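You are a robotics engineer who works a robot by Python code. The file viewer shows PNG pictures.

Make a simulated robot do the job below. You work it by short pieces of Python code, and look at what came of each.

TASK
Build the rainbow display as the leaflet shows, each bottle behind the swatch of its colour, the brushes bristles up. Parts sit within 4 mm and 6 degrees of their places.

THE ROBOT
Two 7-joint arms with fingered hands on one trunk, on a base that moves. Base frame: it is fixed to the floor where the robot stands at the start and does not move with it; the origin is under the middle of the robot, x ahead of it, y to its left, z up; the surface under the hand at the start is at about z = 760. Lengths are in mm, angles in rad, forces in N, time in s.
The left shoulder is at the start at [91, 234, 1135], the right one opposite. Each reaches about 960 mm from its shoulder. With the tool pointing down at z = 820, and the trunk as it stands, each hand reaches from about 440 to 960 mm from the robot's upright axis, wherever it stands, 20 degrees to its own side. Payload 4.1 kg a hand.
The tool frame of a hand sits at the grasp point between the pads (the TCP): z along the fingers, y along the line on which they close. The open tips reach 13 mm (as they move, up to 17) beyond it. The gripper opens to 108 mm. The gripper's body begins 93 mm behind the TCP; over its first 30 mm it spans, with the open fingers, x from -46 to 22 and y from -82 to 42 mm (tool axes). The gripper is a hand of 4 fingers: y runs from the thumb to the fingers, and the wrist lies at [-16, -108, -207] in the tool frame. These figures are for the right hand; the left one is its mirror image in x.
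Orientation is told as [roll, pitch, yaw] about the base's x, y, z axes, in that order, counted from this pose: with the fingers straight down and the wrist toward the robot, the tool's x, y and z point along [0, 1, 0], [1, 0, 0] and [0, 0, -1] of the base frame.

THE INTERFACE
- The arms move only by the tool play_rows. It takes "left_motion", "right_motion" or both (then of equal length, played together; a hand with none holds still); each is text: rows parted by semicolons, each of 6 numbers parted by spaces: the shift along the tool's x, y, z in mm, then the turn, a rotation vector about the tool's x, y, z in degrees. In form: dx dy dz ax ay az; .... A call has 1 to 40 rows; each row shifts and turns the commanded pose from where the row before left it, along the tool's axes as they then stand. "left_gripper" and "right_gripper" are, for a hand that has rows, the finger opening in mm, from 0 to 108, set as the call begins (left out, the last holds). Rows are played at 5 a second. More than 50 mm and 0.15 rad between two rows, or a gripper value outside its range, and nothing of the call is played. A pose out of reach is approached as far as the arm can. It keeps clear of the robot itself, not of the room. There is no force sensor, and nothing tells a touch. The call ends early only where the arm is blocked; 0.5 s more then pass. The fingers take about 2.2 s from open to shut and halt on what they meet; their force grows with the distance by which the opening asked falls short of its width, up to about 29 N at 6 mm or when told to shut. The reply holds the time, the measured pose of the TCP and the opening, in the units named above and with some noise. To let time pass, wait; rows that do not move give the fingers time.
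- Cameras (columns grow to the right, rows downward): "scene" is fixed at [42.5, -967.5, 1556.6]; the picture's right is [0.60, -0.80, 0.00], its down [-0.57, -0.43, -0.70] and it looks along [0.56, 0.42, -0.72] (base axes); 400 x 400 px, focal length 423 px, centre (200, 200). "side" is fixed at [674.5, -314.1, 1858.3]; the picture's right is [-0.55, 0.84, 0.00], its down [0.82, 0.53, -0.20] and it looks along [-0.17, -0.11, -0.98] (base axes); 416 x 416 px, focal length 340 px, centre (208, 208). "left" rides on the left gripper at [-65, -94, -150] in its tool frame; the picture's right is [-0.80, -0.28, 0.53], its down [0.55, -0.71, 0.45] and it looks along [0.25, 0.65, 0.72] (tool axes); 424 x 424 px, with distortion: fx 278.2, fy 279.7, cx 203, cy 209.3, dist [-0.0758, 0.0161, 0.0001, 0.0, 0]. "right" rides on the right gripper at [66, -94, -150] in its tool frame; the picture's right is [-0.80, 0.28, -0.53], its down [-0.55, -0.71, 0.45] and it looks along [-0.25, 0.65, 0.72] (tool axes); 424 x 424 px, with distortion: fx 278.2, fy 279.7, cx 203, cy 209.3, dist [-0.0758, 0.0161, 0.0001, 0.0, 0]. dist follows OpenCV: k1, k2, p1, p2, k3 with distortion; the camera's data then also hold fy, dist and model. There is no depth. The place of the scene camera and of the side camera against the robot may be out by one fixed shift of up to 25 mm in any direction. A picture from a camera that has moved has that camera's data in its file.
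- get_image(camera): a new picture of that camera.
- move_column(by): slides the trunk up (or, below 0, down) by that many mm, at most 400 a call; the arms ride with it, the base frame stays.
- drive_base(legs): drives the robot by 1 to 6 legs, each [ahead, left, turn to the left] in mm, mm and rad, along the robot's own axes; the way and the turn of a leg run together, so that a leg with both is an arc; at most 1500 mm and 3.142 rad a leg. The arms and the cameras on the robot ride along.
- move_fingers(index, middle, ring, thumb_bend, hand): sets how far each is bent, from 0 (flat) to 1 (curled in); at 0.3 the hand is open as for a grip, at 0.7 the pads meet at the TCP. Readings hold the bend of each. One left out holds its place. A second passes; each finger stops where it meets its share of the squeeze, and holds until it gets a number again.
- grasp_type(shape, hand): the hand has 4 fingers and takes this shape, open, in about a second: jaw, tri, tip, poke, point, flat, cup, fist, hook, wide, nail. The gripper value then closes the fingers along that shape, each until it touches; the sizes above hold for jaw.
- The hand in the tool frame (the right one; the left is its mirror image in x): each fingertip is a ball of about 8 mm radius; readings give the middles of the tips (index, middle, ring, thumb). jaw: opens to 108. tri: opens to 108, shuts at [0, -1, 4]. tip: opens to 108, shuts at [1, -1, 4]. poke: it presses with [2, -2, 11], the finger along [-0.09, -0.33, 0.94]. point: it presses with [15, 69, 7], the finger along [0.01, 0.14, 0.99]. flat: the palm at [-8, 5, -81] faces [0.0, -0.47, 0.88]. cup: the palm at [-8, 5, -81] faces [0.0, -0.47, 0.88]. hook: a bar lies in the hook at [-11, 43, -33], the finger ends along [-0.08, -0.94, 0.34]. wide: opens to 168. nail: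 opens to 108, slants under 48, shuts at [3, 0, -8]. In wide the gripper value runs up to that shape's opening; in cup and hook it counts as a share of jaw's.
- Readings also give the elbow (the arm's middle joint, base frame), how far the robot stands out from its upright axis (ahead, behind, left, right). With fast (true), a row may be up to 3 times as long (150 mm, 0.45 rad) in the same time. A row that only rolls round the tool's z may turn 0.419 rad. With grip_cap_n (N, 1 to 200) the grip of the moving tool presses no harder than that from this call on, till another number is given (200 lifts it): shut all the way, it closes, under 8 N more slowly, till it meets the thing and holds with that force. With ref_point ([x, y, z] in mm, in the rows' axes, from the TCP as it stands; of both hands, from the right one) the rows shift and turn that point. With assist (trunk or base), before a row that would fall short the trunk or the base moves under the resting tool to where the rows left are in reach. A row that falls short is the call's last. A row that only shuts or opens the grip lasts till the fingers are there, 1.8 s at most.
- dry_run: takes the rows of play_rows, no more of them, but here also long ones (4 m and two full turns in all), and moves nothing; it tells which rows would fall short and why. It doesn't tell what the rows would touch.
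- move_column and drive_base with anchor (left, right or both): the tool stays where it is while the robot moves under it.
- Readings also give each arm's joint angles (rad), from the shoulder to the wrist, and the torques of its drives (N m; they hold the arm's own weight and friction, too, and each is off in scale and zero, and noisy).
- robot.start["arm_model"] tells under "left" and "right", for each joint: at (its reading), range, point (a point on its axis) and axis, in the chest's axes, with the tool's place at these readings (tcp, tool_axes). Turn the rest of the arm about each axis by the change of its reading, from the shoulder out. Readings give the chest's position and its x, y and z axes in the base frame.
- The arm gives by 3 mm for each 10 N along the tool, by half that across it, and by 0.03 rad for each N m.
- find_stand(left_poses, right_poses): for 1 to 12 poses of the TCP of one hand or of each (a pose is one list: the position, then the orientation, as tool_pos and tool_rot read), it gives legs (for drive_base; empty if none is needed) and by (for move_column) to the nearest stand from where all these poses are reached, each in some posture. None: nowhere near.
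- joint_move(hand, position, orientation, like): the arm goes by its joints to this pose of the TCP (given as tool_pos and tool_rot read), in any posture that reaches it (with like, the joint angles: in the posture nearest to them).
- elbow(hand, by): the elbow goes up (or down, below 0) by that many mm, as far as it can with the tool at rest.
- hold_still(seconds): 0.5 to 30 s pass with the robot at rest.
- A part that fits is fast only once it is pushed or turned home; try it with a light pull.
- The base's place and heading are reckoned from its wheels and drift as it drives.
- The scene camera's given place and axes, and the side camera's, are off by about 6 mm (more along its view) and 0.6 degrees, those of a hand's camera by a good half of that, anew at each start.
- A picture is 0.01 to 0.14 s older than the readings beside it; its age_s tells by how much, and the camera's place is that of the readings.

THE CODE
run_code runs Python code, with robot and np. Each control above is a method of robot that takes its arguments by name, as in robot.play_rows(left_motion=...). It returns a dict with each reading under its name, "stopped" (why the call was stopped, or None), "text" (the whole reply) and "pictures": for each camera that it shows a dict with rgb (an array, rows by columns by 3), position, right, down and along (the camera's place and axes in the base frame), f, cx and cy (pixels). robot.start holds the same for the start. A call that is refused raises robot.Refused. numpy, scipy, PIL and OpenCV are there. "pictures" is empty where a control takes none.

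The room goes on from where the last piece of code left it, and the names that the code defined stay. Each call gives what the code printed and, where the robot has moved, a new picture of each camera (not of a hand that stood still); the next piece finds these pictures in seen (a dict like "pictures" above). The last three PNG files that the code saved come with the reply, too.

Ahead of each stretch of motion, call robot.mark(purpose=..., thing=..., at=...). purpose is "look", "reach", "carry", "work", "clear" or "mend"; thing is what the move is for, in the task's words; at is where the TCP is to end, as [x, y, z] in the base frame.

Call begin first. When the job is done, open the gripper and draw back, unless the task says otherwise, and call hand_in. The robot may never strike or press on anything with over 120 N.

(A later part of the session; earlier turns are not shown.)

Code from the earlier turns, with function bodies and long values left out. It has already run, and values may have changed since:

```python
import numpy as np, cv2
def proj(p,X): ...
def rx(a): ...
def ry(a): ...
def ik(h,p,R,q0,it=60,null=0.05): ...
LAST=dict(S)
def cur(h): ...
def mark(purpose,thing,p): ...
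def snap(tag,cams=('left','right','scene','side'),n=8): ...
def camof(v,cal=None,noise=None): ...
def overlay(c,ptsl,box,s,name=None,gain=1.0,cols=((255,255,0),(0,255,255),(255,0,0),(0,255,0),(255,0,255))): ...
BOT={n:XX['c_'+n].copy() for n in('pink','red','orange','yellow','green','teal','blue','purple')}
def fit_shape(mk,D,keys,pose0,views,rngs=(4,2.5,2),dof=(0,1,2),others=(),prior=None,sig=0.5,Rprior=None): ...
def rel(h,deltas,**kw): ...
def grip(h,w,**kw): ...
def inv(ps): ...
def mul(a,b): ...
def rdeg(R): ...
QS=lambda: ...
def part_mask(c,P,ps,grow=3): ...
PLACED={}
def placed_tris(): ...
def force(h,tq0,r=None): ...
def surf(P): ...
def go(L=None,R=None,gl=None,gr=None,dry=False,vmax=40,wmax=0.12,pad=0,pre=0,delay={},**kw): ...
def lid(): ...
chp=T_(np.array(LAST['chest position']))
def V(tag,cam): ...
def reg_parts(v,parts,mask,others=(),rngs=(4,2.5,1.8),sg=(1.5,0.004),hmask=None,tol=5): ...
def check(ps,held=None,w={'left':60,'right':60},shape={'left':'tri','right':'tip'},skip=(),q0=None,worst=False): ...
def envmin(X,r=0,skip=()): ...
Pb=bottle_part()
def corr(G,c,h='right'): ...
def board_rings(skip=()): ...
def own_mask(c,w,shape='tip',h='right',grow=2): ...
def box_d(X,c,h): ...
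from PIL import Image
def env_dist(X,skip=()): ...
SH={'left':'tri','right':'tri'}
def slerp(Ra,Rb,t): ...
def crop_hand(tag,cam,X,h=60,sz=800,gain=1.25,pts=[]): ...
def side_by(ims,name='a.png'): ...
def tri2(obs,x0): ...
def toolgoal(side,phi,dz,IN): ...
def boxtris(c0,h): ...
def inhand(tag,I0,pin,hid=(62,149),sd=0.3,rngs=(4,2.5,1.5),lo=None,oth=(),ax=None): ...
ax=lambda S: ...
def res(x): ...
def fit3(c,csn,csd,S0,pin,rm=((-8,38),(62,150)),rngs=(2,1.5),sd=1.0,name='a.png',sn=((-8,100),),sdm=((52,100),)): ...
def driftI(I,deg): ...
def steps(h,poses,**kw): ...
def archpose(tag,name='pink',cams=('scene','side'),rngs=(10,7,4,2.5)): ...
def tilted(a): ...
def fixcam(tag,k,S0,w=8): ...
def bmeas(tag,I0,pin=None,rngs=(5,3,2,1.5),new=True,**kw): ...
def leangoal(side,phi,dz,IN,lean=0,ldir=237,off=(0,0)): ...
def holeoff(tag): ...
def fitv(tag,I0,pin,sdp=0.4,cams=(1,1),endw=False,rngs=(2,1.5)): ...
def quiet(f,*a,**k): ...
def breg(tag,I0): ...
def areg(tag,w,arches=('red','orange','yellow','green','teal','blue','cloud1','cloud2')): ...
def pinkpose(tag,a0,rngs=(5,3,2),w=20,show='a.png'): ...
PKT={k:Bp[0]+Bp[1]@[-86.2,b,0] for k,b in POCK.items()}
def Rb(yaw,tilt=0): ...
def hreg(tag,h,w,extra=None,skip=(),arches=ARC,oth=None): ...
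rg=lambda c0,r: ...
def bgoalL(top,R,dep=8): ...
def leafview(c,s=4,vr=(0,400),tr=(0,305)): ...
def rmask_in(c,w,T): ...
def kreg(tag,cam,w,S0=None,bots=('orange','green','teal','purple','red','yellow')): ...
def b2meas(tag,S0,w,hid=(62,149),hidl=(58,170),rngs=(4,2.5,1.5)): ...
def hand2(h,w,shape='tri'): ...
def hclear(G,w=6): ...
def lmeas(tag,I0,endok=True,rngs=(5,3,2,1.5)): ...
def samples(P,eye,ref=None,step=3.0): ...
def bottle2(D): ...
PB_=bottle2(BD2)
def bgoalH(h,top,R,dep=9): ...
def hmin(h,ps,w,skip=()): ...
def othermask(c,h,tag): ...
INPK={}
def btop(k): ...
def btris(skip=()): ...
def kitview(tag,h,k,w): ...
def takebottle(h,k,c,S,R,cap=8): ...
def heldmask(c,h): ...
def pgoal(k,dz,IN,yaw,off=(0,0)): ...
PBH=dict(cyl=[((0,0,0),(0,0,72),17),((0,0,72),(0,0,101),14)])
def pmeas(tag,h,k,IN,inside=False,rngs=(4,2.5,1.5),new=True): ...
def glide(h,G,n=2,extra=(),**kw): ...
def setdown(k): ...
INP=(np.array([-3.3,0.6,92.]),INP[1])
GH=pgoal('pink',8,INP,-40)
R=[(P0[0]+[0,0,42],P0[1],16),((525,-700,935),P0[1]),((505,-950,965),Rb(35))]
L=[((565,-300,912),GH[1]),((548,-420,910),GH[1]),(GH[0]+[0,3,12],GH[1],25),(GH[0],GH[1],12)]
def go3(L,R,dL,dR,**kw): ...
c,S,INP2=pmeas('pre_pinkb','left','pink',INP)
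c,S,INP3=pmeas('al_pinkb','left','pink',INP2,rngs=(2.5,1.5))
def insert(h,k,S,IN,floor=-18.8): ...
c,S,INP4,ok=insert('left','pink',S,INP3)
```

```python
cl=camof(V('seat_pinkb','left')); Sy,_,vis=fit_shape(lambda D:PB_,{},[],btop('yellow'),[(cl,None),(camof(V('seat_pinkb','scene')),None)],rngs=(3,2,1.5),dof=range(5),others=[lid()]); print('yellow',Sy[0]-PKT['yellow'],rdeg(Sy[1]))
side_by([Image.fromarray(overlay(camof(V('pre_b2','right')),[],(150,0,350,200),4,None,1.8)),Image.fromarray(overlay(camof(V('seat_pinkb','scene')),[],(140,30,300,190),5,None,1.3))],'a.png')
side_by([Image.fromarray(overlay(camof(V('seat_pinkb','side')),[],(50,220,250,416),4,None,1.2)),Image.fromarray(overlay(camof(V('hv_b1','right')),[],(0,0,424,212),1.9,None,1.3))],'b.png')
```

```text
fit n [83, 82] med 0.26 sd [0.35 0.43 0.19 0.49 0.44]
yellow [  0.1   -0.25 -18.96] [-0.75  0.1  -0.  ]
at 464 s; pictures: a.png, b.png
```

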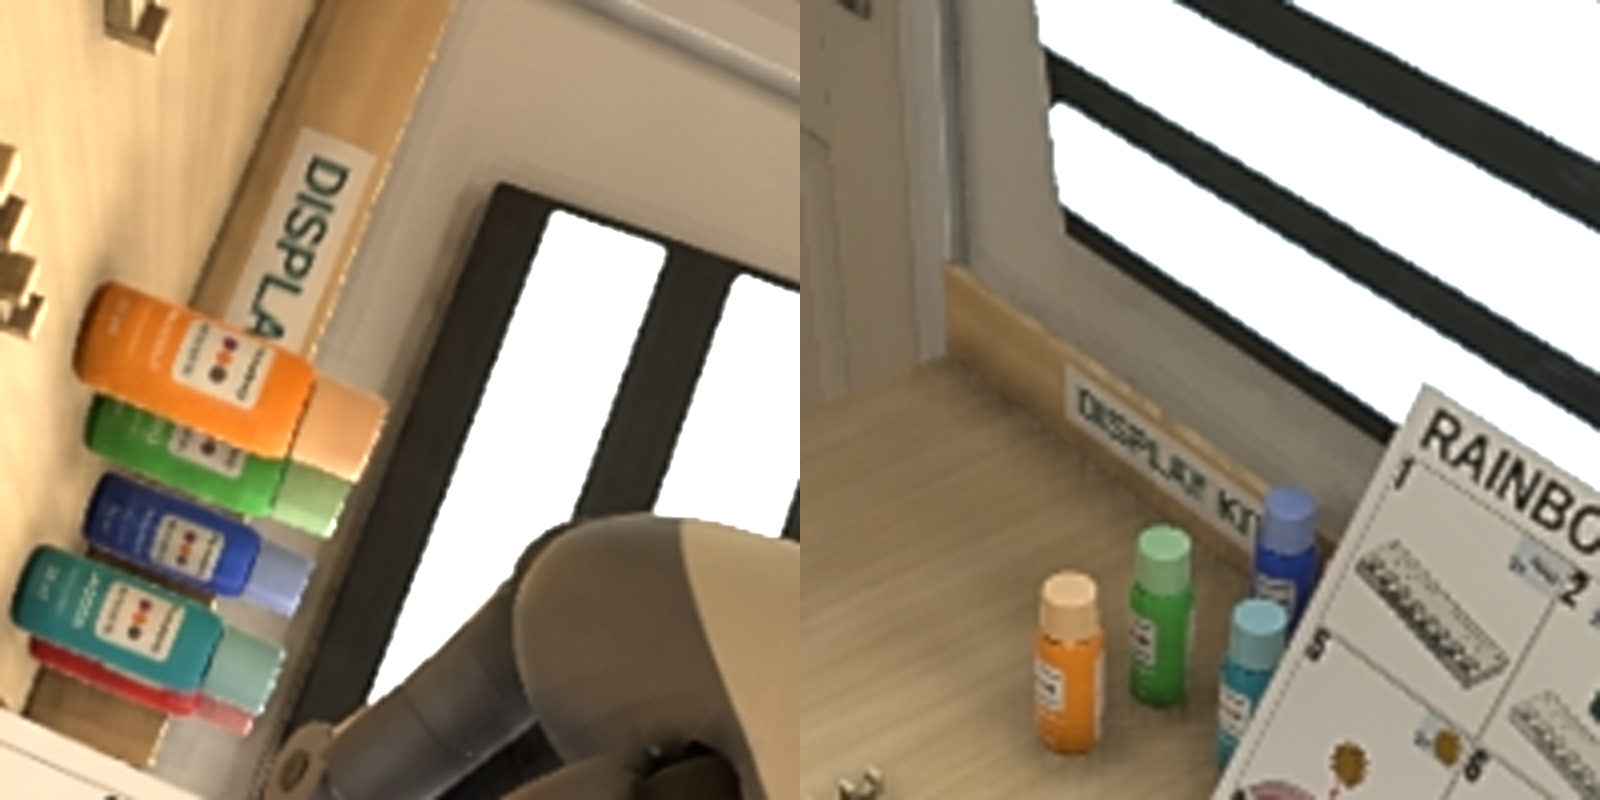

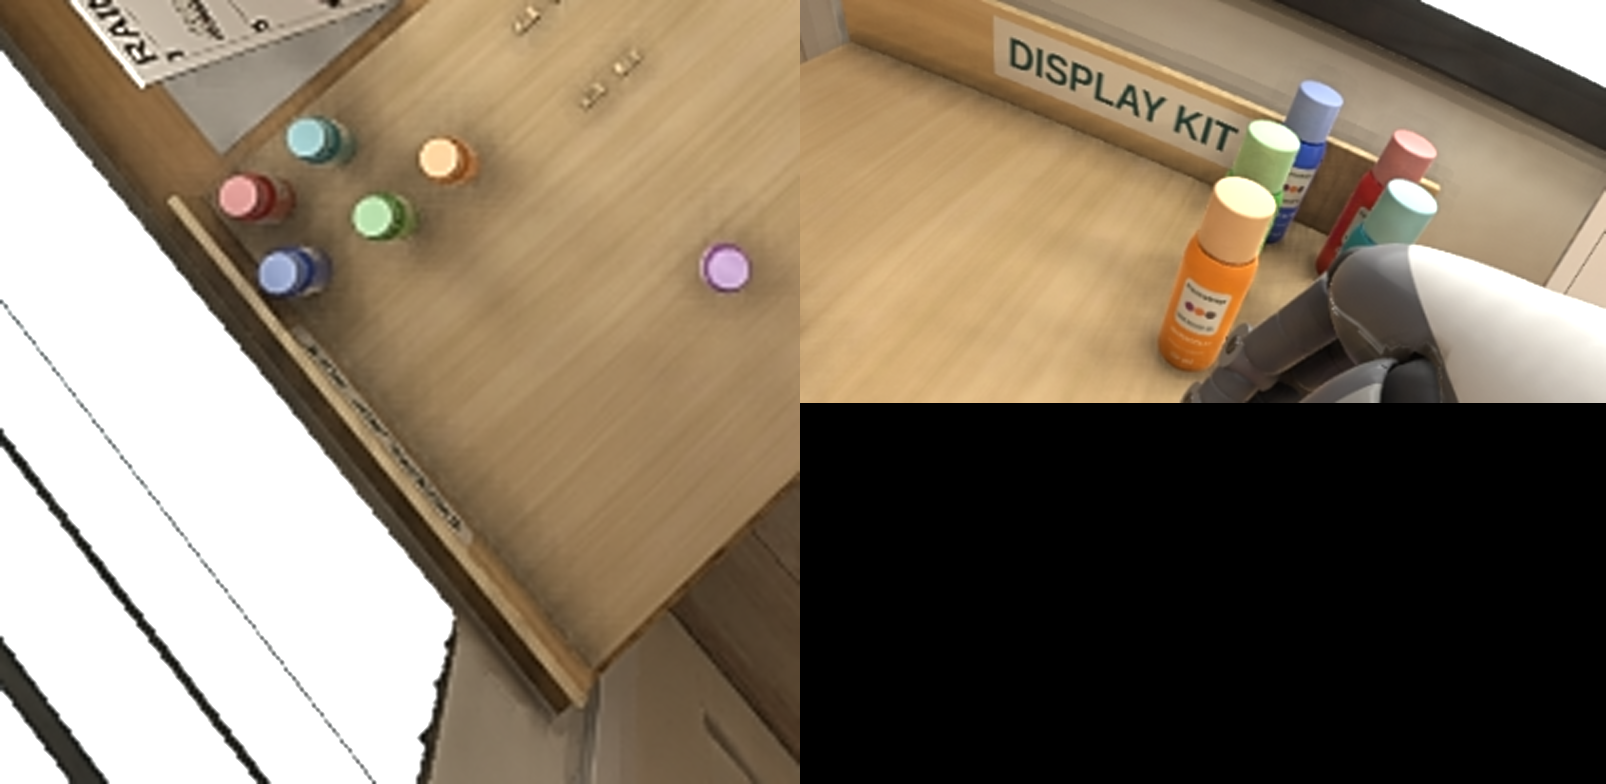

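```python
cR=camof(V('pre_b2','right')); cS=camof(V('seat_pinkb','scene')); cD=camof(V('seat_pinkb','side')); cH=camof(V('hv_b1','right'))
pR=lambda x,y:(cR,np.array([150+x/4,y/4])); pS=lambda x,y:(cS,np.array([140+(x-800)/5,30+y/5])); pD=lambda x,y:(cD,np.array([50+x/4,220+y/4])); pH=lambda x,y:(cH,np.array([(x-800)/1.9,y/1.9]))
print('window frame corner',tri2([pR(497,183),pS(1064,233)],np.array([1100,100,850.])))
print('pane corner',tri2([pR(553,208),pS(1062,207),pD(455,622)],np.array([1100,100,850.])))
print('board top right',tri2([pD(178,198),pH(1440,187)],np.array([990,-380,830.])))
print('board top left',tri2([pD(585,700),pS(948,265)],np.array([990,100,830.])))
print('leaflet top left',tri2([pD(143,87),pS(1425,385)],np.array([900,-390,1030.])))
```

```text
window frame corner (array([1001.62,  -12.37,  890.25]), array([ 0.4, -0.3,  0.7,  0.3]))
pane corner (array([987.63, -24.5 , 920.18]), array([-0.2, -0.2, -0.2, -0.5, -0.3, -0.3]))
board top right (array([ 975.72, -373.27,  834.09]), array([-0.3, -0.5, -0.2, -0.1]))
board top left (array([976.75,  82.15, 834.55]), array([-0.3,  0. , -0.3,  0.1]))
leaflet top left (array([ 906.21, -392.46, 1022.5 ]), array([ 0.1, -0. ,  0.1, -0. ]))
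at 464 s; pictures: none, as the robot has not moved
```

```python
_env1=env_dist
def poly_d(q,P):
    P=np.array(P,float); d=np.full(len(q),1e9); ins=np.ones(len(q),bool)
    for a_,b_ in zip(P,np.roll(P,-1,0)):
        e=b_-a_; t=np.clip((q-a_)@e/(e@e),0,1); d=np.minimum(d,np.linalg.norm(q-a_-t[:,None]*e,axis=1)); ins&=(e[0]*(q[:,1]-a_[1])-e[1]*(q[:,0]-a_[0]))>=0
    return np.where(ins,0,d)
def env_dist(X,skip=()):
    d=_env1(X,skip)
    for n_,b in BOT.items():
        if n_ in skip: continue
        r_=np.hypot(X[:,0]-b[0],X[:,1]-b[1]); f=lambda rr,top:np.where(X[:,2]>top,np.hypot(np.maximum(r_-rr,0),X[:,2]-top),r_-rr)
        d['b_'+n_]=np.minimum(f(14.1,b[2]),f(17.1,b[2]-29))
    d['leaflet']=np.hypot(poly_d(X[:,[0,2]],[(755,766),(960,766),(908,1025)]),np.maximum(X[:,1]+392,0))
    d['wall']=1001-X[:,0]; d['pane']=box_d(X,np.array([1036,-520,1420.]),np.array([50,500,502.])); d['kitback']=box_d(X,np.array([975,-146,800.]),np.array([5,230,35.]))
    return d
def Rg(yaw,al=0,be=0): return Rb(yaw)@ry(al)@rx(be)
print(np.round(Rg(0,20,0)[:,2],2),np.round(Rg(0,0,20)[:,2],2))
def bgoalH(h,top,R,dep=9):
    p0=np.array([0.6 if h=='right' else -0.6,0.8,4.]); return (np.array(top)-[0,0,dep+4]-R@p0,R)
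So,ro=hand2('left',42,'tri'); qL=np.array(QS()['left'])
for k in('red','blue'):
    res_=[]
    for yaw in range(20,-91,-10):
        for al in(0,10,20,30):
            for be in(0,-5,-10):
                G=bgoalH('left',[*BOT[k][:2],870.2],Rg(yaw,al,be)); X=So@G[1].T+G[0]; d=env_dist(X,skip=(k,)+(('red','orange') if k=='blue' else ())); n=min(d,key=lambda n:(d[n]-ro).min()); res_.append((round((d[n]-ro).min(),1),n,yaw,al,be))
    for be in(0,-5,-10):
        for al in(0,10,20,30):
            b=max([r_ for r_ in res_ if r_[3]==al and r_[4]==be]); G=bgoalH('left',[*BOT[k][:2],870.2],Rg(*b[2:])); q,e,mg=ik('left',G[0]-chp,G[1],qL,it=100); print(k,b,'e %.0f mg %d q4 %d'%(e,np.degrees(mg),np.degrees(q[3])))
```

```text
[ 0.    0.34 -0.94] [-0.34  0.   -0.94]
red (4.6, 'pane', 20, 0, 0) e 0 mg 30 q4 39
red (6.3, 'leaflet', -80, 10, 0) e 21 mg 5 q4 7
red (3.0, 'leaflet', -70, 20, 0) e 0 mg 41 q4 52
red (0.9, 'leaflet', -70, 30, 0) e 0 mg 44 q4 62
red (3.1, 'b_teal', 20, 0, -5) e 0 mg 30 q4 44
red (6.0, 'b_blue', -80, 10, -5) e 21 mg 11 q4 13
red (6.1, 'leaflet', -70, 20, -5) e 0 mg 43 q4 54
red (3.2, 'leaflet', -90, 30, -5) e 0 mg 42 q4 50
red (3.8, 'pane', -30, 0, -10) e 0 mg 42 q4 58
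red (6.5, 'b_teal', -30, 10, -10) e 0 mg 41 q4 60
red (9.4, 'leaflet', -70, 20, -10) e 0 mg 44 q4 55
red (5.3, 'leaflet', -80, 30, -10) e 0 mg 46 q4 58
blue (-7.7, 'pane', 20, 0, 0) e 0 mg 34 q4 42
blue (-1.0, 'pane', -90, 10, 0) e 50 mg 24 q4 26
blue (7.9, 'pane', -90, 20, 0) e 11 mg 23 q4 25
blue (16.2, 'pane', -90, 30, 0) e 0 mg 45 q4 49
blue (-4.1, 'pane', 20, 0, -5) e 0 mg 35 q4 47
blue (-0.9, 'pane', -90, 10, -5) e 54 mg 24 q4 26
blue (8.0, 'pane', -90, 20, -5) e 15 mg 32 q4 34
blue (16.3, 'pane', -90, 30, -5) e 0 mg 43 q4 45
blue (-0.5, 'pane', 20, 0, -10) e 0 mg 34 q4 50
blue (-0.9, 'pane', -90, 10, -10) e 54 mg 28 q4 30
blue (8.3, 'pane', -90, 20, -10) e 21 mg 4 q4 6
blue (16.3, 'pane', -90, 30, -10) e 0 mg 36 q4 38
at 464 s; pictures: none, as the robot has not moved
```

```python
So,ro=hand2('left',40,'tri'); k='red'; res_=[]
PL_={n:v for n,v in PLACED.items()}; PLACED_tmp=dict(PLACED); PLACED.clear()
for yaw in range(-10,-91,-5):
    for al in(0,5,10,15,20,25):
        for be in(0,-5,-10,-15):
            G=bgoalH('left',[*BOT[k][:2],870.2],Rg(yaw,al,be),7); X=So@G[1].T+G[0]; d=env_dist(X,skip=(k,)); cl_={n:round((d[n]-ro).min(),1) for n in('pane','wall','leaflet','b_teal','b_blue','kitback')}; res_.append((min(cl_.values()),yaw,al,be,cl_))
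PLACED.update(PLACED_tmp)
for be in(0,-5,-10,-15):
    for al in(5,10,15,20,25):
        b=max([r_ for r_ in res_ if r_[2]==al and r_[3]==be],key=lambda r:r[0]); print(b)
```

```text
(4.3, -85, 5, 0, {'pane': 4.3, 'wall': 18.8, 'leaflet': 7.4, 'b_teal': 39.3, 'b_blue': 5.6, 'kitback': 25.5})
(6.8, -80, 10, 0, {'pane': 6.8, 'wall': 20.6, 'leaflet': 6.9, 'b_teal': 40.3, 'b_blue': 8.4, 'kitback': 24.8})
(5.4, -75, 15, 0, {'pane': 8.9, 'wall': 22.8, 'leaflet': 5.4, 'b_teal': 35.4, 'b_blue': 11.4, 'kitback': 24.4})
(4.6, -75, 20, 0, {'pane': 12.8, 'wall': 27.3, 'leaflet': 4.6, 'b_teal': 32.9, 'b_blue': 11.8, 'kitback': 25.3})
(2.5, -75, 25, 0, {'pane': 17.1, 'wall': 32.0, 'leaflet': 2.5, 'b_teal': 30.4, 'b_blue': 11.9, 'kitback': 26.2})
(3.7, -85, 5, -5, {'pane': 5.0, 'wall': 19.3, 'leaflet': 9.9, 'b_teal': 38.6, 'b_blue': 3.7, 'kitback': 27.4})
(6.8, -80, 10, -5, {'pane': 7.7, 'wall': 21.8, 'leaflet': 10.2, 'b_teal': 39.8, 'b_blue': 6.8, 'kitback': 27.0})
(8.7, -75, 15, -5, {'pane': 9.9, 'wall': 24.5, 'leaflet': 8.7, 'b_teal': 35.8, 'b_blue': 10.3, 'kitback': 26.7})
(7.0, -75, 20, -5, {'pane': 14.3, 'wall': 29.2, 'leaflet': 7.0, 'b_teal': 33.6, 'b_blue': 10.8, 'kitback': 27.6})
(5.6, -70, 25, -5, {'pane': 17.1, 'wall': 32.1, 'leaflet': 5.6, 'b_teal': 27.9, 'b_blue': 13.0, 'kitback': 27.5})
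(5.3, -25, 5, -10, {'pane': 5.3, 'wall': 16.8, 'leaflet': 25.1, 'b_teal': 5.9, 'b_blue': 25.9, 'kitback': 22.5})
(6.9, -75, 10, -10, {'pane': 6.9, 'wall': 21.4, 'leaflet': 13.2, 'b_teal': 38.2, 'b_blue': 8.3, 'kitback': 28.0})
(9.9, -70, 15, -10, {'pane': 9.9, 'wall': 24.8, 'leaflet': 11.2, 'b_teal': 33.1, 'b_blue': 12.0, 'kitback': 28.0})
(10.0, -70, 20, -10, {'pane': 14.6, 'wall': 29.6, 'leaflet': 10.0, 'b_teal': 31.0, 'b_blue': 12.2, 'kitback': 28.9})
(8.2, -70, 25, -10, {'pane': 19.4, 'wall': 34.4, 'leaflet': 8.2, 'b_teal': 28.7, 'b_blue': 12.2, 'kitback': 29.9})
(7.5, -30, 5, -15, {'pane': 7.9, 'wall': 21.8, 'leaflet': 26.0, 'b_teal': 7.5, 'b_blue': 25.3, 'kitback': 24.9})
(8.6, -35, 10, -15, {'pane': 8.6, 'wall': 23.4, 'leaflet': 19.7, 'b_teal': 9.9, 'b_blue': 29.0, 'kitback': 26.0})
(11.1, -70, 15, -15, {'pane': 11.7, 'wall': 26.7, 'leaflet': 14.9, 'b_teal': 33.7, 'b_blue': 11.1, 'kitback': 30.3})
(12.4, -65, 20, -15, {'pane': 15.7, 'wall': 30.7, 'leaflet': 12.4, 'b_teal': 28.1, 'b_blue': 13.8, 'kitback': 30.4})
(10.9, -65, 25, -15, {'pane': 20.6, 'wall': 35.6, 'leaflet': 10.9, 'b_teal': 25.5, 'b_blue': 13.5, 'kitback': 31.4})
at 464 s; pictures: none, as the robot has not moved
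```

```python
def setdown(k): 
    INPK[k]=1; BOT[k]=PKT[k]+[0,0,101-19.2]
setdown('pink')
for k in('red','green','teal','blue','purple'): BOT[k]=np.array([*BOT[k][:2],870.2])
RG={'red':Rg(-73,15,-6)}; PL=cur('left'); G=bgoalH('left',BOT['red'],RG['red'],8); H=(G[0]+[-3,2,34],G[1])
L=[(PL[0]+[0,0,40],PL[1],16),((585,-370,935),slerp(PL[1],G[1],0.1)),((800,-290,950),slerp(PL[1],G[1],0.8)),(H[0]+[-14,10,26],G[1]),(H[0],G[1],18)]
ps=go(L=L,dry=True,vmax=45,wmax=0.13,pre=3); check(ps,w={'left':40,'right':42},shape=SH,skip=('pink',),worst=True); print(hmin('left',ps,40))
ps=go(L=L+[(G[0],G[1],14)],dry=True,vmax=45,wmax=0.13); print(hmin('left',ps,40,('red',))[-6:])
```

```text
19 rows; every row is in reach
  left hand (11, 'leaflet', 18) floor (61, 0) arm (79, 'pane', 18) held None q [ 68.  20. -50.  51.  81. -51. -49.] [173, 173, 173, 179, 206, 196, 172, 154, 88, 79]
  arm-arm [287, 288, 288, 286, 280, 277, 290, 319, 356, 367, 367, 367, 366, 366, 366, 365, 365, 365, 365]
[('b_pink', 6), ('b_pink', 6), ('b_pink', 6), ('b_pink', 6), ('b_pink', 8), ('b_pink', 18), ('p_brush2', 21), ('p_brush2', 31), ('p_brush2', 47), ('p_brush2', 65), ('p_brush2', 96), ('b_orange', 100), ('b_orange', 72), ('b_orange', 61), ('leaflet', 36), ('leaflet', 23), ('leaflet', 18), ('leaflet', 13), ('leaflet', 11)]
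19 rows; every row is in reach
[('leaflet', 18), ('leaflet', 14), ('leaflet', 11), ('leaflet', 10), ('leaflet', 9), ('leaflet', 9)]
at 464 s; pictures: scene, side
```

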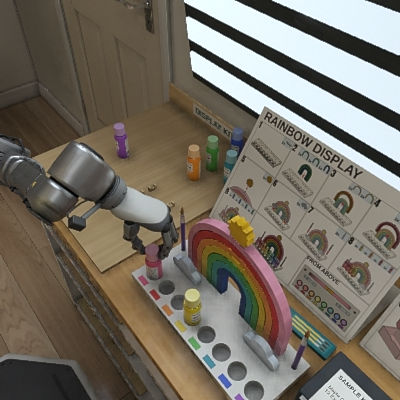

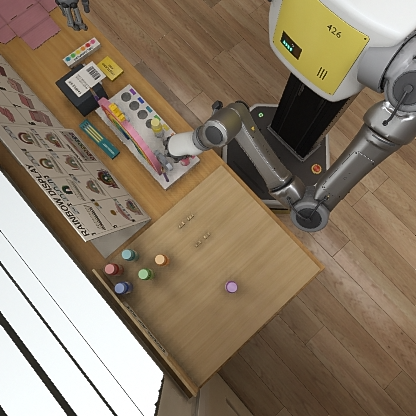

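```python
H=(G[0]+[-6,6,34],G[1])
L=[(PL[0]+[0,0,40],PL[1],16),((582,-368,935),slerp(PL[1],G[1],0.1)),((800,-285,950),slerp(PL[1],G[1],0.8)),(H[0]+[-14,10,26],G[1]),(H[0],G[1],18)]
mark('reach','red bottle',G[0])
r=go(L=L,gl=40,vmax=45,wmax=0.13,pre=3); print(r['stopped'],LAST['left_fingertips'])
c,S=kitview('hv_redb','left','red',40)
So,ro=hand2('left',40,'tri'); X=So@c['tool'][1].T+c['tool'][0]; d=env_dist(X); print({n:round((d[n]-ro).min(),1) for n in('pane','wall','leaflet','b_teal','b_blue','b_red')})
side_by([crop_hand('hv_redb','side',np.array([925,-330,900.]),130,gain=1.2),crop_hand('hv_redb','scene',np.array([900,-330,930.]),150,gain=1.2)],'b.png')
```

```text
left at [ 929.14 -330.8   897.24] err [ 0.89 -3.55  1.13] rot err [-0.14 -0.02  0.  ] w 39.4 q [ 66.  19. -45.  52.  76. -54. -49.] t 469.7
None [[-8.9, 26.7, 4.3], [8.8, 28.1, 5.5], [27.4, -7.1, -60.7], [1.9, -28.2, 2.9]]
  reg left 300 0 [ 0.75  0.97 -1.62] [-0.16 -0.27 -0.1 ] res 0.14
  fit n [103] med 0.32 sd [0.16 0.12]
red [ 935.69 -334.94  769.2 ] was [ 935.01 -334.28  870.2 ] true-reading [ 0.75  0.96 -1.62]
{'pane': 13.8, 'wall': 28.8, 'leaflet': 12.6, 'b_teal': 43.4, 'b_blue': 19.7, 'b_red': 17.0}
at 470 s; pictures: scene, left, side, a.png, b.png
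```

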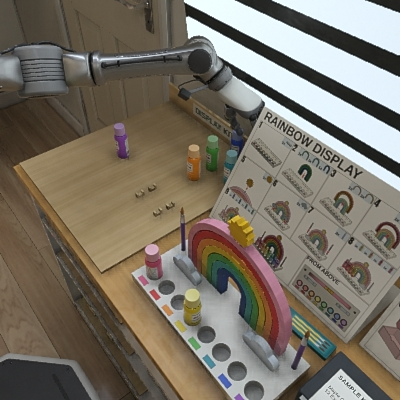

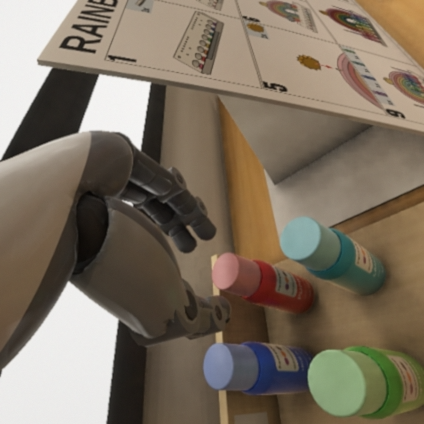

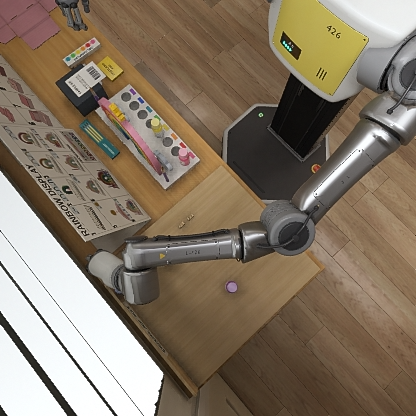

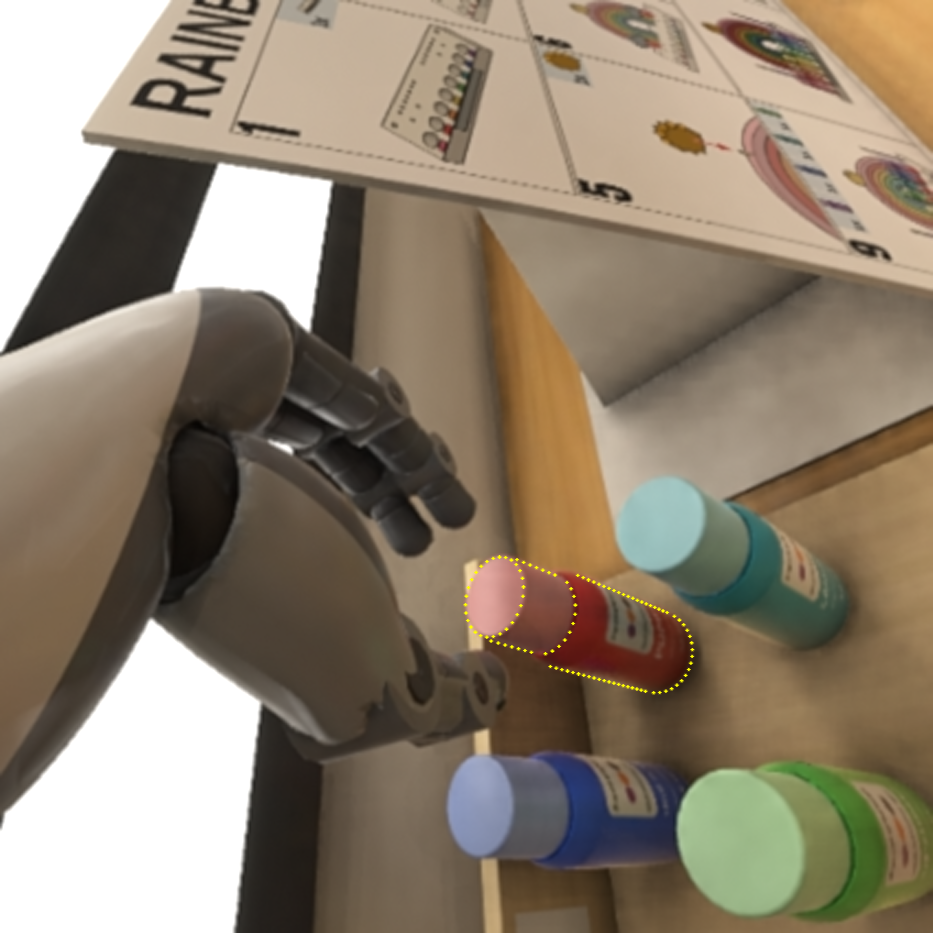

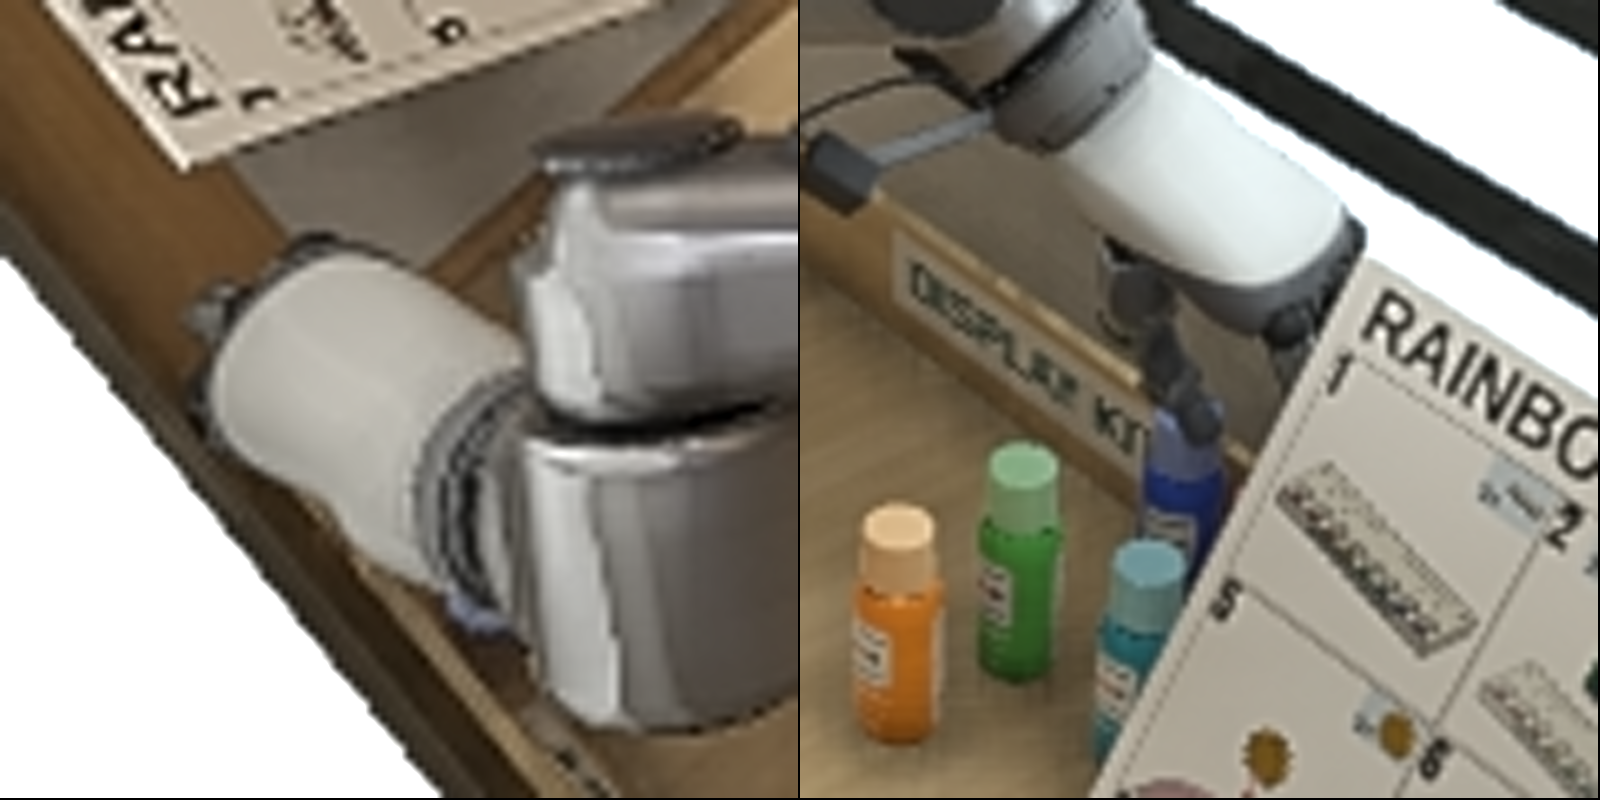

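```python
def takebottle(h,k,c,S,R,cap=7,dep=9):
    G=corr(bgoalH(h,S[0]+[0,0,101],R,dep),c,h); r=go(**{h[0].upper():[(G[0]+[0,0,18],G[1]),G]},vmax=16)
    tq=np.array(LAST[h+'_joint torques']); grip(h,0,grip_cap_n=cap); print('force',force(h,tq))
    tag='grip_'+k+'b'; snap(tag,(h,)); v=V(tag,h); v['noise']=np.zeros(6); c=camof(v); w=LAST[h+'_width']; mk=own_mask(c,w,'tri',h)|othermask(c,h,tag); m2=mk|part_mask(c,Pb,btop(k),5)
    parts=[board_rings(tuple(INPK))]+[PLACED[n] for n in('cloud2','pink')]+[(PB_,btop(n)) for n in BOT if n!=k]
    try: reg_parts(v,parts,m2,placed_tris()+btris((k,))+[lid()],rngs=(5,3,2,1.5),sg=(2,0.004))
    except Exception as e_: print('no reg',e_)
    c=camof(v)
    S2,_,vis=fit_shape(lambda D:PB_,{},[],S,[(c,heldmask(c,h))],rngs=(5,3,2,1.5),dof=(0,1,3,4),others=btris((k,)))
    IN=mul(inv(c['tool']),S2); print('moved',S2[0]-S[0],rdeg(S2[1]),'in hand: foot',IN[0],'grip',IN[0]+IN[1][:,2]*88)
    uv=proj(c,(S2[0]+[0,0,50])[None])[0]; overlay(c,[vis[0]],(uv[0]-85,uv[1]-85,uv[0]+85,uv[1]+85),5,'a.png',1.2); BOT.pop(k); return IN
tq0=np.array(LAST['left_joint torques']); INR=takebottle('left','red',c,S,RG['red'],6,8); print(force('left',tq0))
```

```text
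left at [ 933.87 -332.56  861.43] err [-0.31  2.32 -2.31] rot err [ 0.26  0.16 -0.08] w 39.4 q [ 67.  15. -44.  43.  78. -52. -55.] t 471.6
left w 23.1 tips [[-10.2, 18.2, 4.1], [9.6, 16.5, 3.9], [27.3, -6.7, -61.8], [0.5, -19.6, 2.6]] at [ 933.96 -332.25  861.22] t 472.9
force [-0.1   0.38  0.5 ]
  reg left 270 0 [-0.14  0.19  0.55] [-0.2  -0.21 -0.16] res 0.17
  fit n [81] med 0.28 sd [0.24 0.24 0.33 0.3 ]
moved [ 1.18 -1.72  0.  ] [-2.52 -1.45 -0.  ] in hand: foot [-22.18  -3.71  89.96] grip [-0.65  0.46  4.73]
[0.27 0.98 0.57]
at 473 s; pictures: scene, left, side, a.png
```

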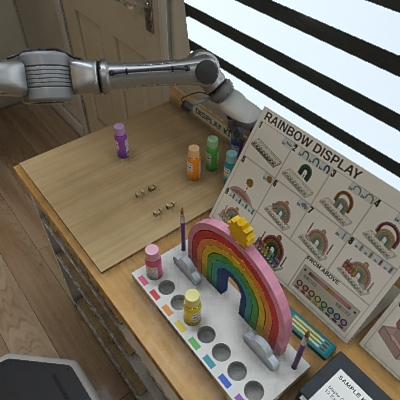

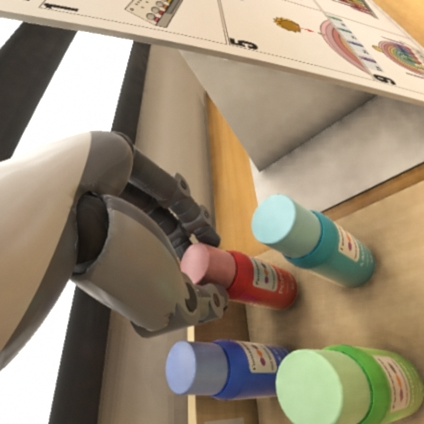

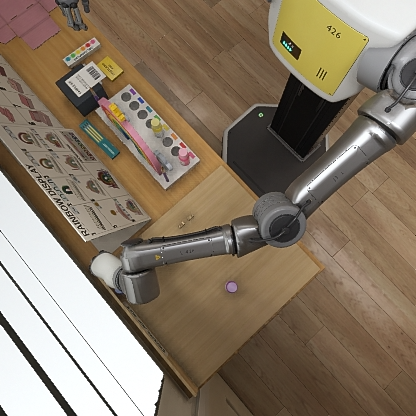

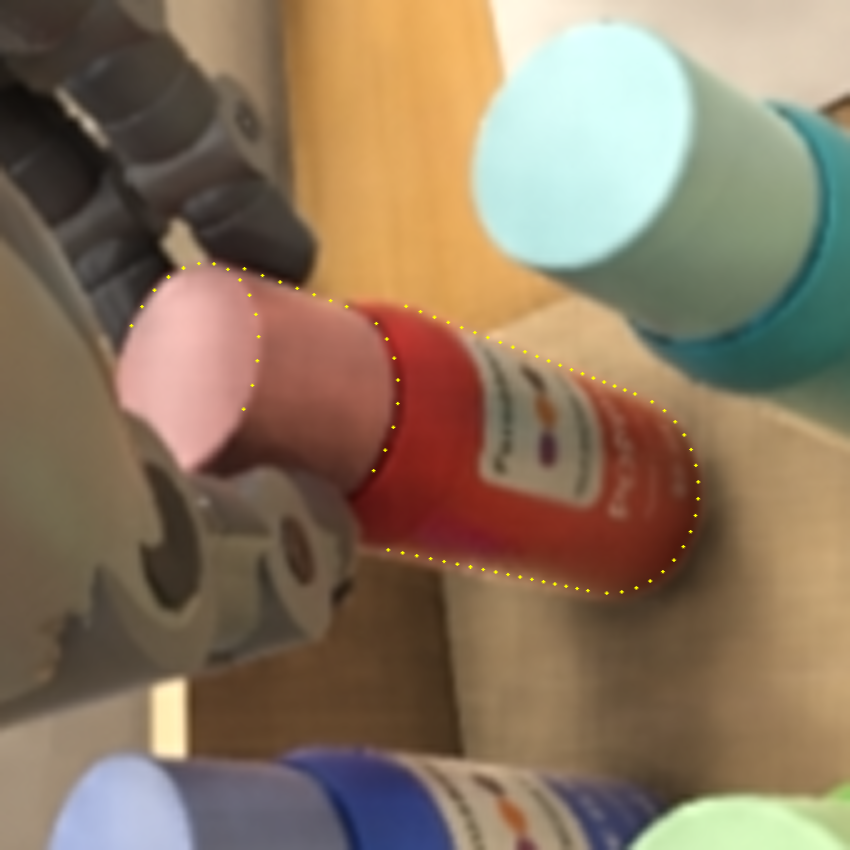

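```python
def heldmin(h,ps,IN):
    Xs=surf(PBH); return [envmin(Xs@mul(p_,IN)[1].T+mul(p_,IN)[0]) for p_ in ps[h]]
PL=cur('left'); GH=pgoal('red',8,INR,-28,off=(0,-1.5))
L=[(PL[0]+[-1,1,25],PL[1],16),(PL[0]+[-10,8,118],PL[1],32),((800,-290,988),slerp(PL[1],GH[1],0.3)),((590,-370,988),slerp(PL[1],GH[1],0.85)),((GH[0][0]-3,GH[0][1]-7,982),GH[1]),(GH[0]+[-1,-4,30],GH[1],30),(GH[0],GH[1],14)]
ps=go(L=L,dry=True,vmax=45,wmax=0.13); check(ps,held=('left',PBH,INR),w={'left':23,'right':42},shape=SH); print(hmin('left',ps,23)); print(heldmin('left',ps,INR))
```

```text
22 rows; every row is in reach
  left hand (9, 'pane', 0) floor (82, 0) arm (75, 'pane', 0) held (12, 'b_pink', 20) q [  59.    8.  -83.  115.   16. -105.   75.] 
  arm-arm [365, 365, 365, 365, 365, 365, 366, 366, 366, 366, 367, 352, 307, 265, 227, 192, 175, 185, 199, 207, 212, 214]
[('pane', 9), ('pane', 10), ('pane', 11), ('pane', 14), ('pane', 20), ('leaflet', 26), ('leaflet', 45), ('leaflet', 76), ('leaflet', 99), ('leaflet', 122), ('p_brush2', 116), ('p_brush2', 89), ('p_brush2', 72), ('p_brush2', 62), ('p_brush2', 61), ('p_pink', 57), ('p_pink', 47), ('p_pink', 36), ('p_pink', 31), ('b_pink', 30), ('b_pink', 22), ('b_pink', 20)]
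[('kitback', 17), ('kitback', 18), ('kitback', 20), ('kitback', 23), ('b_teal', 23), ('b_teal', 16), ('b_teal', 22), ('b_orange', 25), ('b_orange', 36), ('b_orange', 71), ('p_brush2', 107), ('p_brush2', 80), ('p_brush2', 62), ('b_pink', 49), ('b_pink', 22), ('b_pink', 21), ('b_pink', 21), ('b_pink', 20), ('b_pink', 15), ('b_pink', 13), ('b_pink', 12), ('b_pink', 12)]
at 473 s; pictures: scene, side
```

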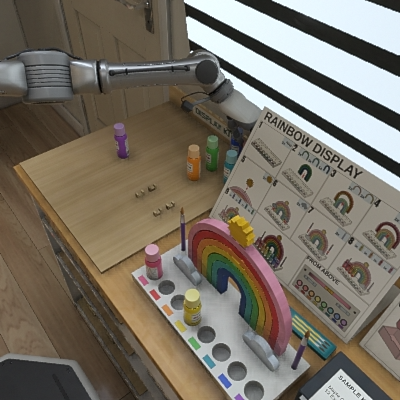

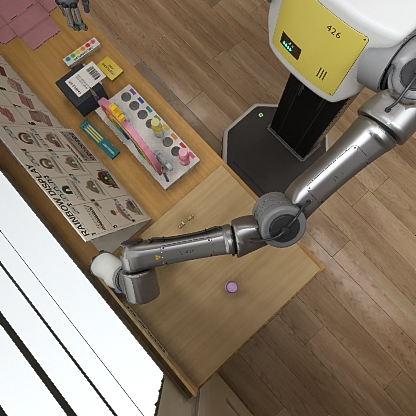

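```python
GH=pgoal('red',9,INR,-35,off=(0,-6))
L=[(PL[0]+[-1,1,25],PL[1],16),(PL[0]+[-9,8,124],PL[1],32),((800,-290,992),slerp(PL[1],GH[1],0.3)),((590,-370,992),slerp(PL[1],GH[1],0.85)),((GH[0][0]-4,GH[0][1]-8,988),GH[1]),(GH[0]+[-1,-4,30],GH[1],30),(GH[0],GH[1],14)]
ps=go(L=L,dry=True,vmax=45,wmax=0.13); print(min(hmin('left',ps,23)[5:],key=lambda t:t[1]),min(heldmin('left',ps,INR),key=lambda t:t[1]))
mark('carry','red bottle',GH[0]-[0,-6,28])
r=go(L=L,vmax=45,wmax=0.13); print(r['stopped'],LAST['left_fingertips'])
c,S,INR2=pmeas('pre_redb','left','red',INR,rngs=(9,6,4,2.5,1.5))
```

```text
23 rows; every row is in reach
('b_pink', 22) ('b_pink', 16)
left at [ 544.62 -512.1   890.56] err [-1.79  0.27  0.65] rot err [ 0.09 -0.06  0.09] w 20.8 q [ 67.  11. -89. 118.  21. -97.  77.] t 478.8
None [[-10.2, 18.2, 4.1], [9.6, 16.5, 3.9], [27.2, -4.2, -71.3], [0.5, -19.6, 2.6]]
red foot rel pocket [-1.52 -6.29  9.2 ] tilt [-1.03 -1.87] | in hand foot [-20.43  -4.64  89.73] change [ 1.75 -0.93 -0.22] n [84, 89, 66] true-reading [ 0.04 -2.91 -1.05]
at 479 s; pictures: scene, left, side, a.png
```

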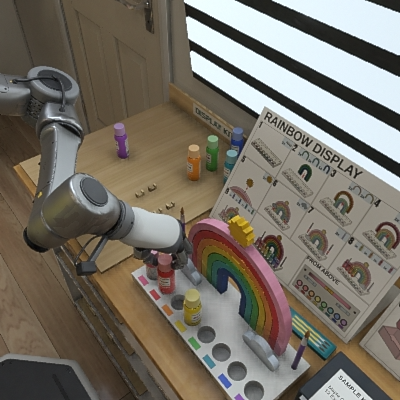

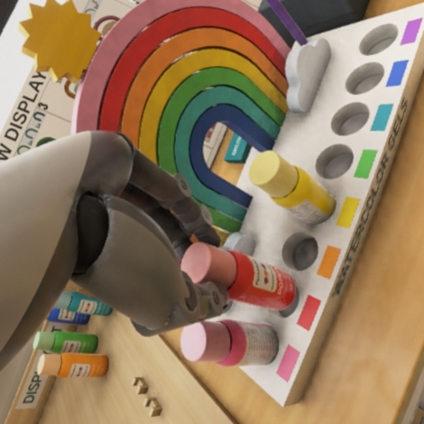

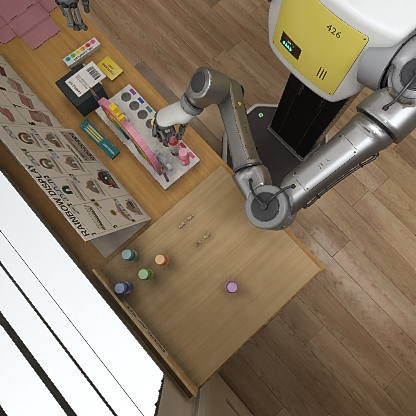

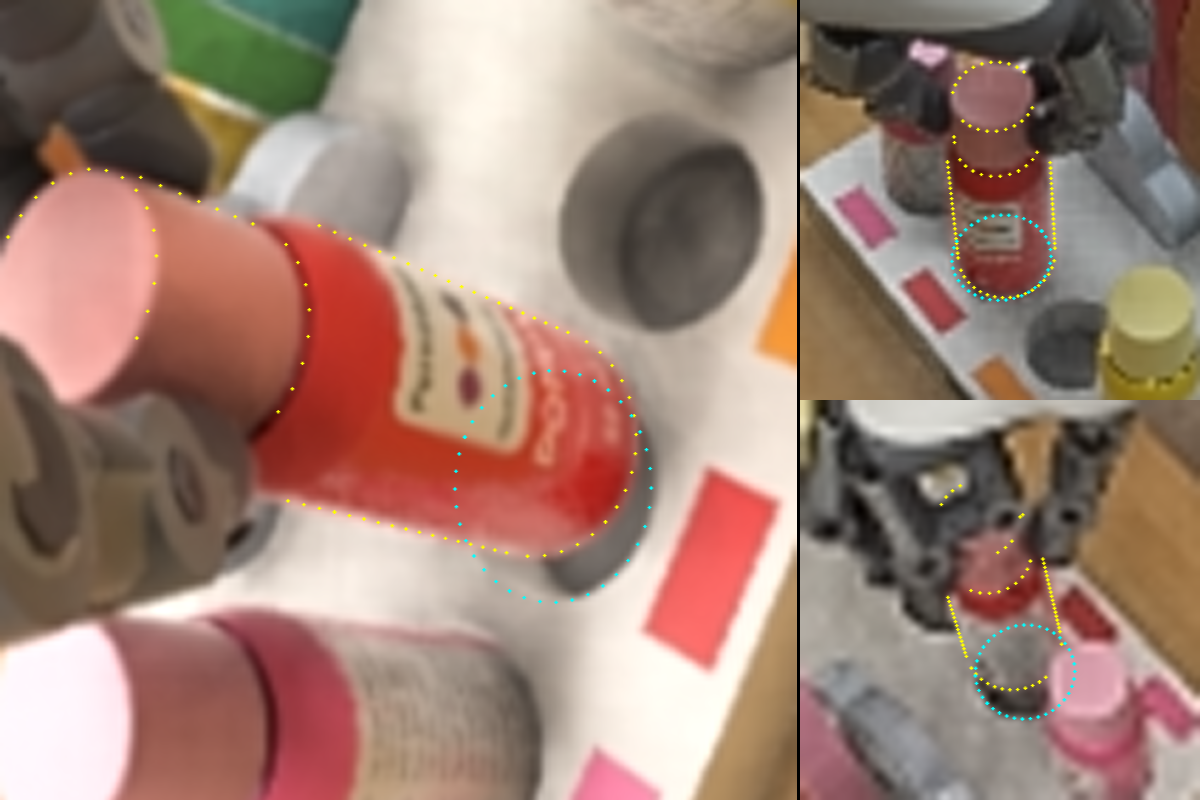

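```python
print(INR2); print(S); print(BOT); print(INPK); print(PKT); print(cur('left'))
```

```text
(array([-20.43,  -4.64,  89.73]), array([[ 0.94,  0.27,  0.21],
       [ 0.27, -0.96,  0.05],
       [ 0.22,  0.01, -0.98]]))
(array([ 545.76, -512.61,  797.4 ]), array([[ 0.77, -0.64, -0.02],
       [ 0.64,  0.77, -0.03],
       [ 0.03,  0.01,  1.  ]]))
{'orange': array([ 810.3, -260.5,  870.2]), 'green': array([ 872.88, -259.95,  870.2 ]), 'teal': array([ 872.9, -334.8,  870.2]), 'blue': array([ 948.03, -274.3 ,  870.2 ]), 'purple': array([707.92, -64.35, 870.2 ]), 'yellow': array([ 546.86, -594.48,  869.8 ]), 'pink': array([ 547.49, -462.23,  870.05])}
{'yellow': 1, 'pink': 1}
{'pink': array([ 547.49, -462.23,  788.25]), 'red': array([ 547.28, -506.33,  788.2 ]), 'orange': array([ 547.07, -550.43,  788.15]), 'yellow': array([ 546.86, -594.48,  788.1 ]), 'green': array([ 546.65, -638.53,  788.06]), 'teal': array([ 546.44, -682.58,  788.01]), 'blue': array([ 546.23, -726.83,  787.96]), 'purple': array([ 546.02, -770.73,  787.92])}
(array([ 544.62, -512.1 ,  890.56]), array([[ 0.55,  0.82,  0.18],
       [ 0.8 , -0.58,  0.18],
       [ 0.25,  0.05, -0.97]]))
at 479 s; pictures: none, as the robot has not moved
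```

```python
G=corr(pgoal('red',2.8,INR2,-35),c,'left'); print(G[0]-cur('left')[0])
mark('carry','red bottle',G[0]-[0,0,21.6])
glide('left',G)
c,S,I=pmeas('al_redb','left','red',INR2,rngs=(2.5,1.5))
```

```text
[ 3.22  9.32 -6.46]
left at [ 550.01 -504.03  882.96] w 20.8 tips [[-10.2, 18.2, 4.1], [9.6, 16.5, 3.9], [27.2, -4.2, -71.3], [0.5, -19.6, 2.6]] t 479.6 None
red foot rel pocket [1.78 0.3  2.29] tilt [-0.28  0.07] | in hand foot [-20.65  -5.03  89.5 ] change [-0.22 -0.39 -0.24] n [85, 88, 56] true-reading [-0.44 -1.2  -0.49]
at 480 s; pictures: scene, left, side, a.png
```

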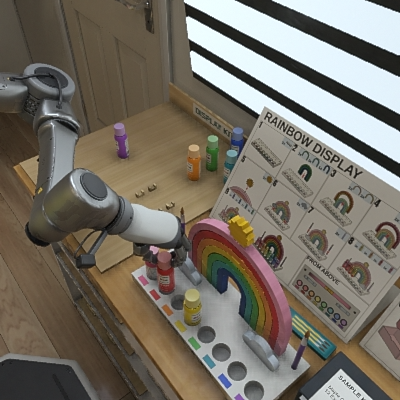

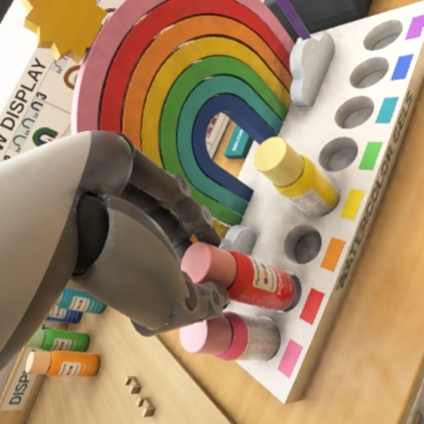

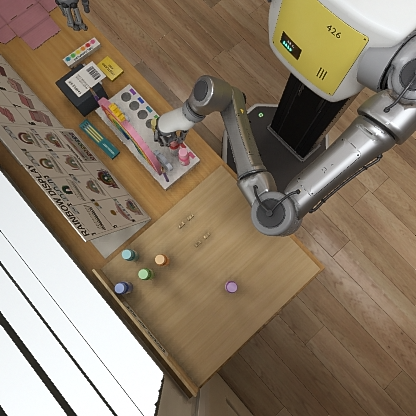

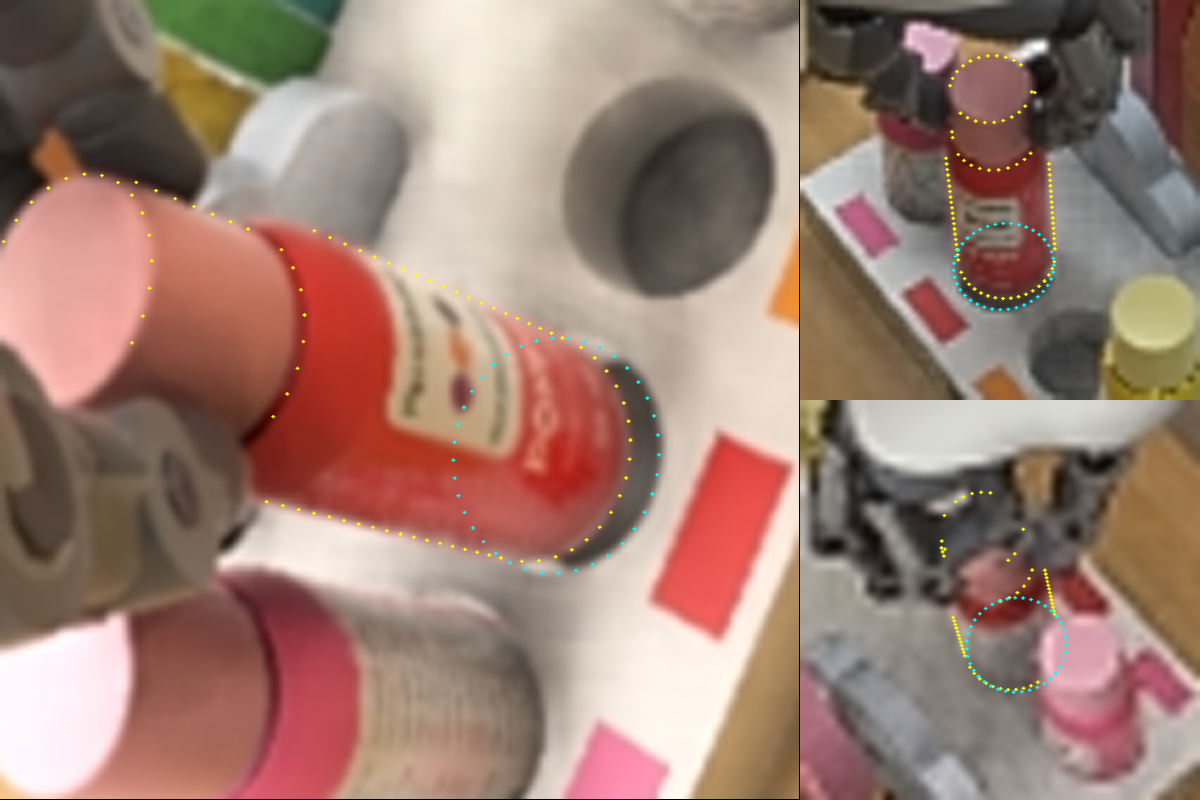

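```python
c,S,I,ok=insert('left','red',S,I); print(ok)
```

```text
left at [ 545.87 -504.25  875.35] w 20.8 tips [[-10.2, 18.2, 4.1], [9.6, 16.5, 3.9], [27.2, -4.2, -71.3], [0.5, -19.6, 2.6]] tq [20.6, -1.76, 6.63, 3.46, -1.35, -0.11, 0.16] t 480.7
force [ 0.48 -1.04 -0.78]
red foot rel pocket [-0.72 -0.56 -4.04] tilt [-0.45  0.26] | in hand foot [-20.72  -4.83  89.32] change [-0.07  0.2  -0.18] n [68, 73, 49] true-reading [ 1.08 -1.54  0.62]
cap offset [-1.41 -0.16]
left at [ 547.63 -504.35  861.41] w 20.8 tips [[-10.2, 18.2, 4.1], [9.6, 16.5, 3.9], [27.2, -4.2, -71.3], [0.5, -19.6, 2.6]] tq [20.68, -2.09, 6.57, 2.92, -1.4, 0.01, -0.04] t 481.7
force [-0.43  0.05  0.14]
red foot rel pocket [ -0.25  -0.22 -17.89] tilt [-0.74  0.03] | in hand foot [-20.39  -4.7   89.26] change [ 0.33  0.13 -0.06] n [60, 62, 34] true-reading [-0.58 -1.45  0.57]
True
at 482 s; pictures: scene, left, side, a.png
```

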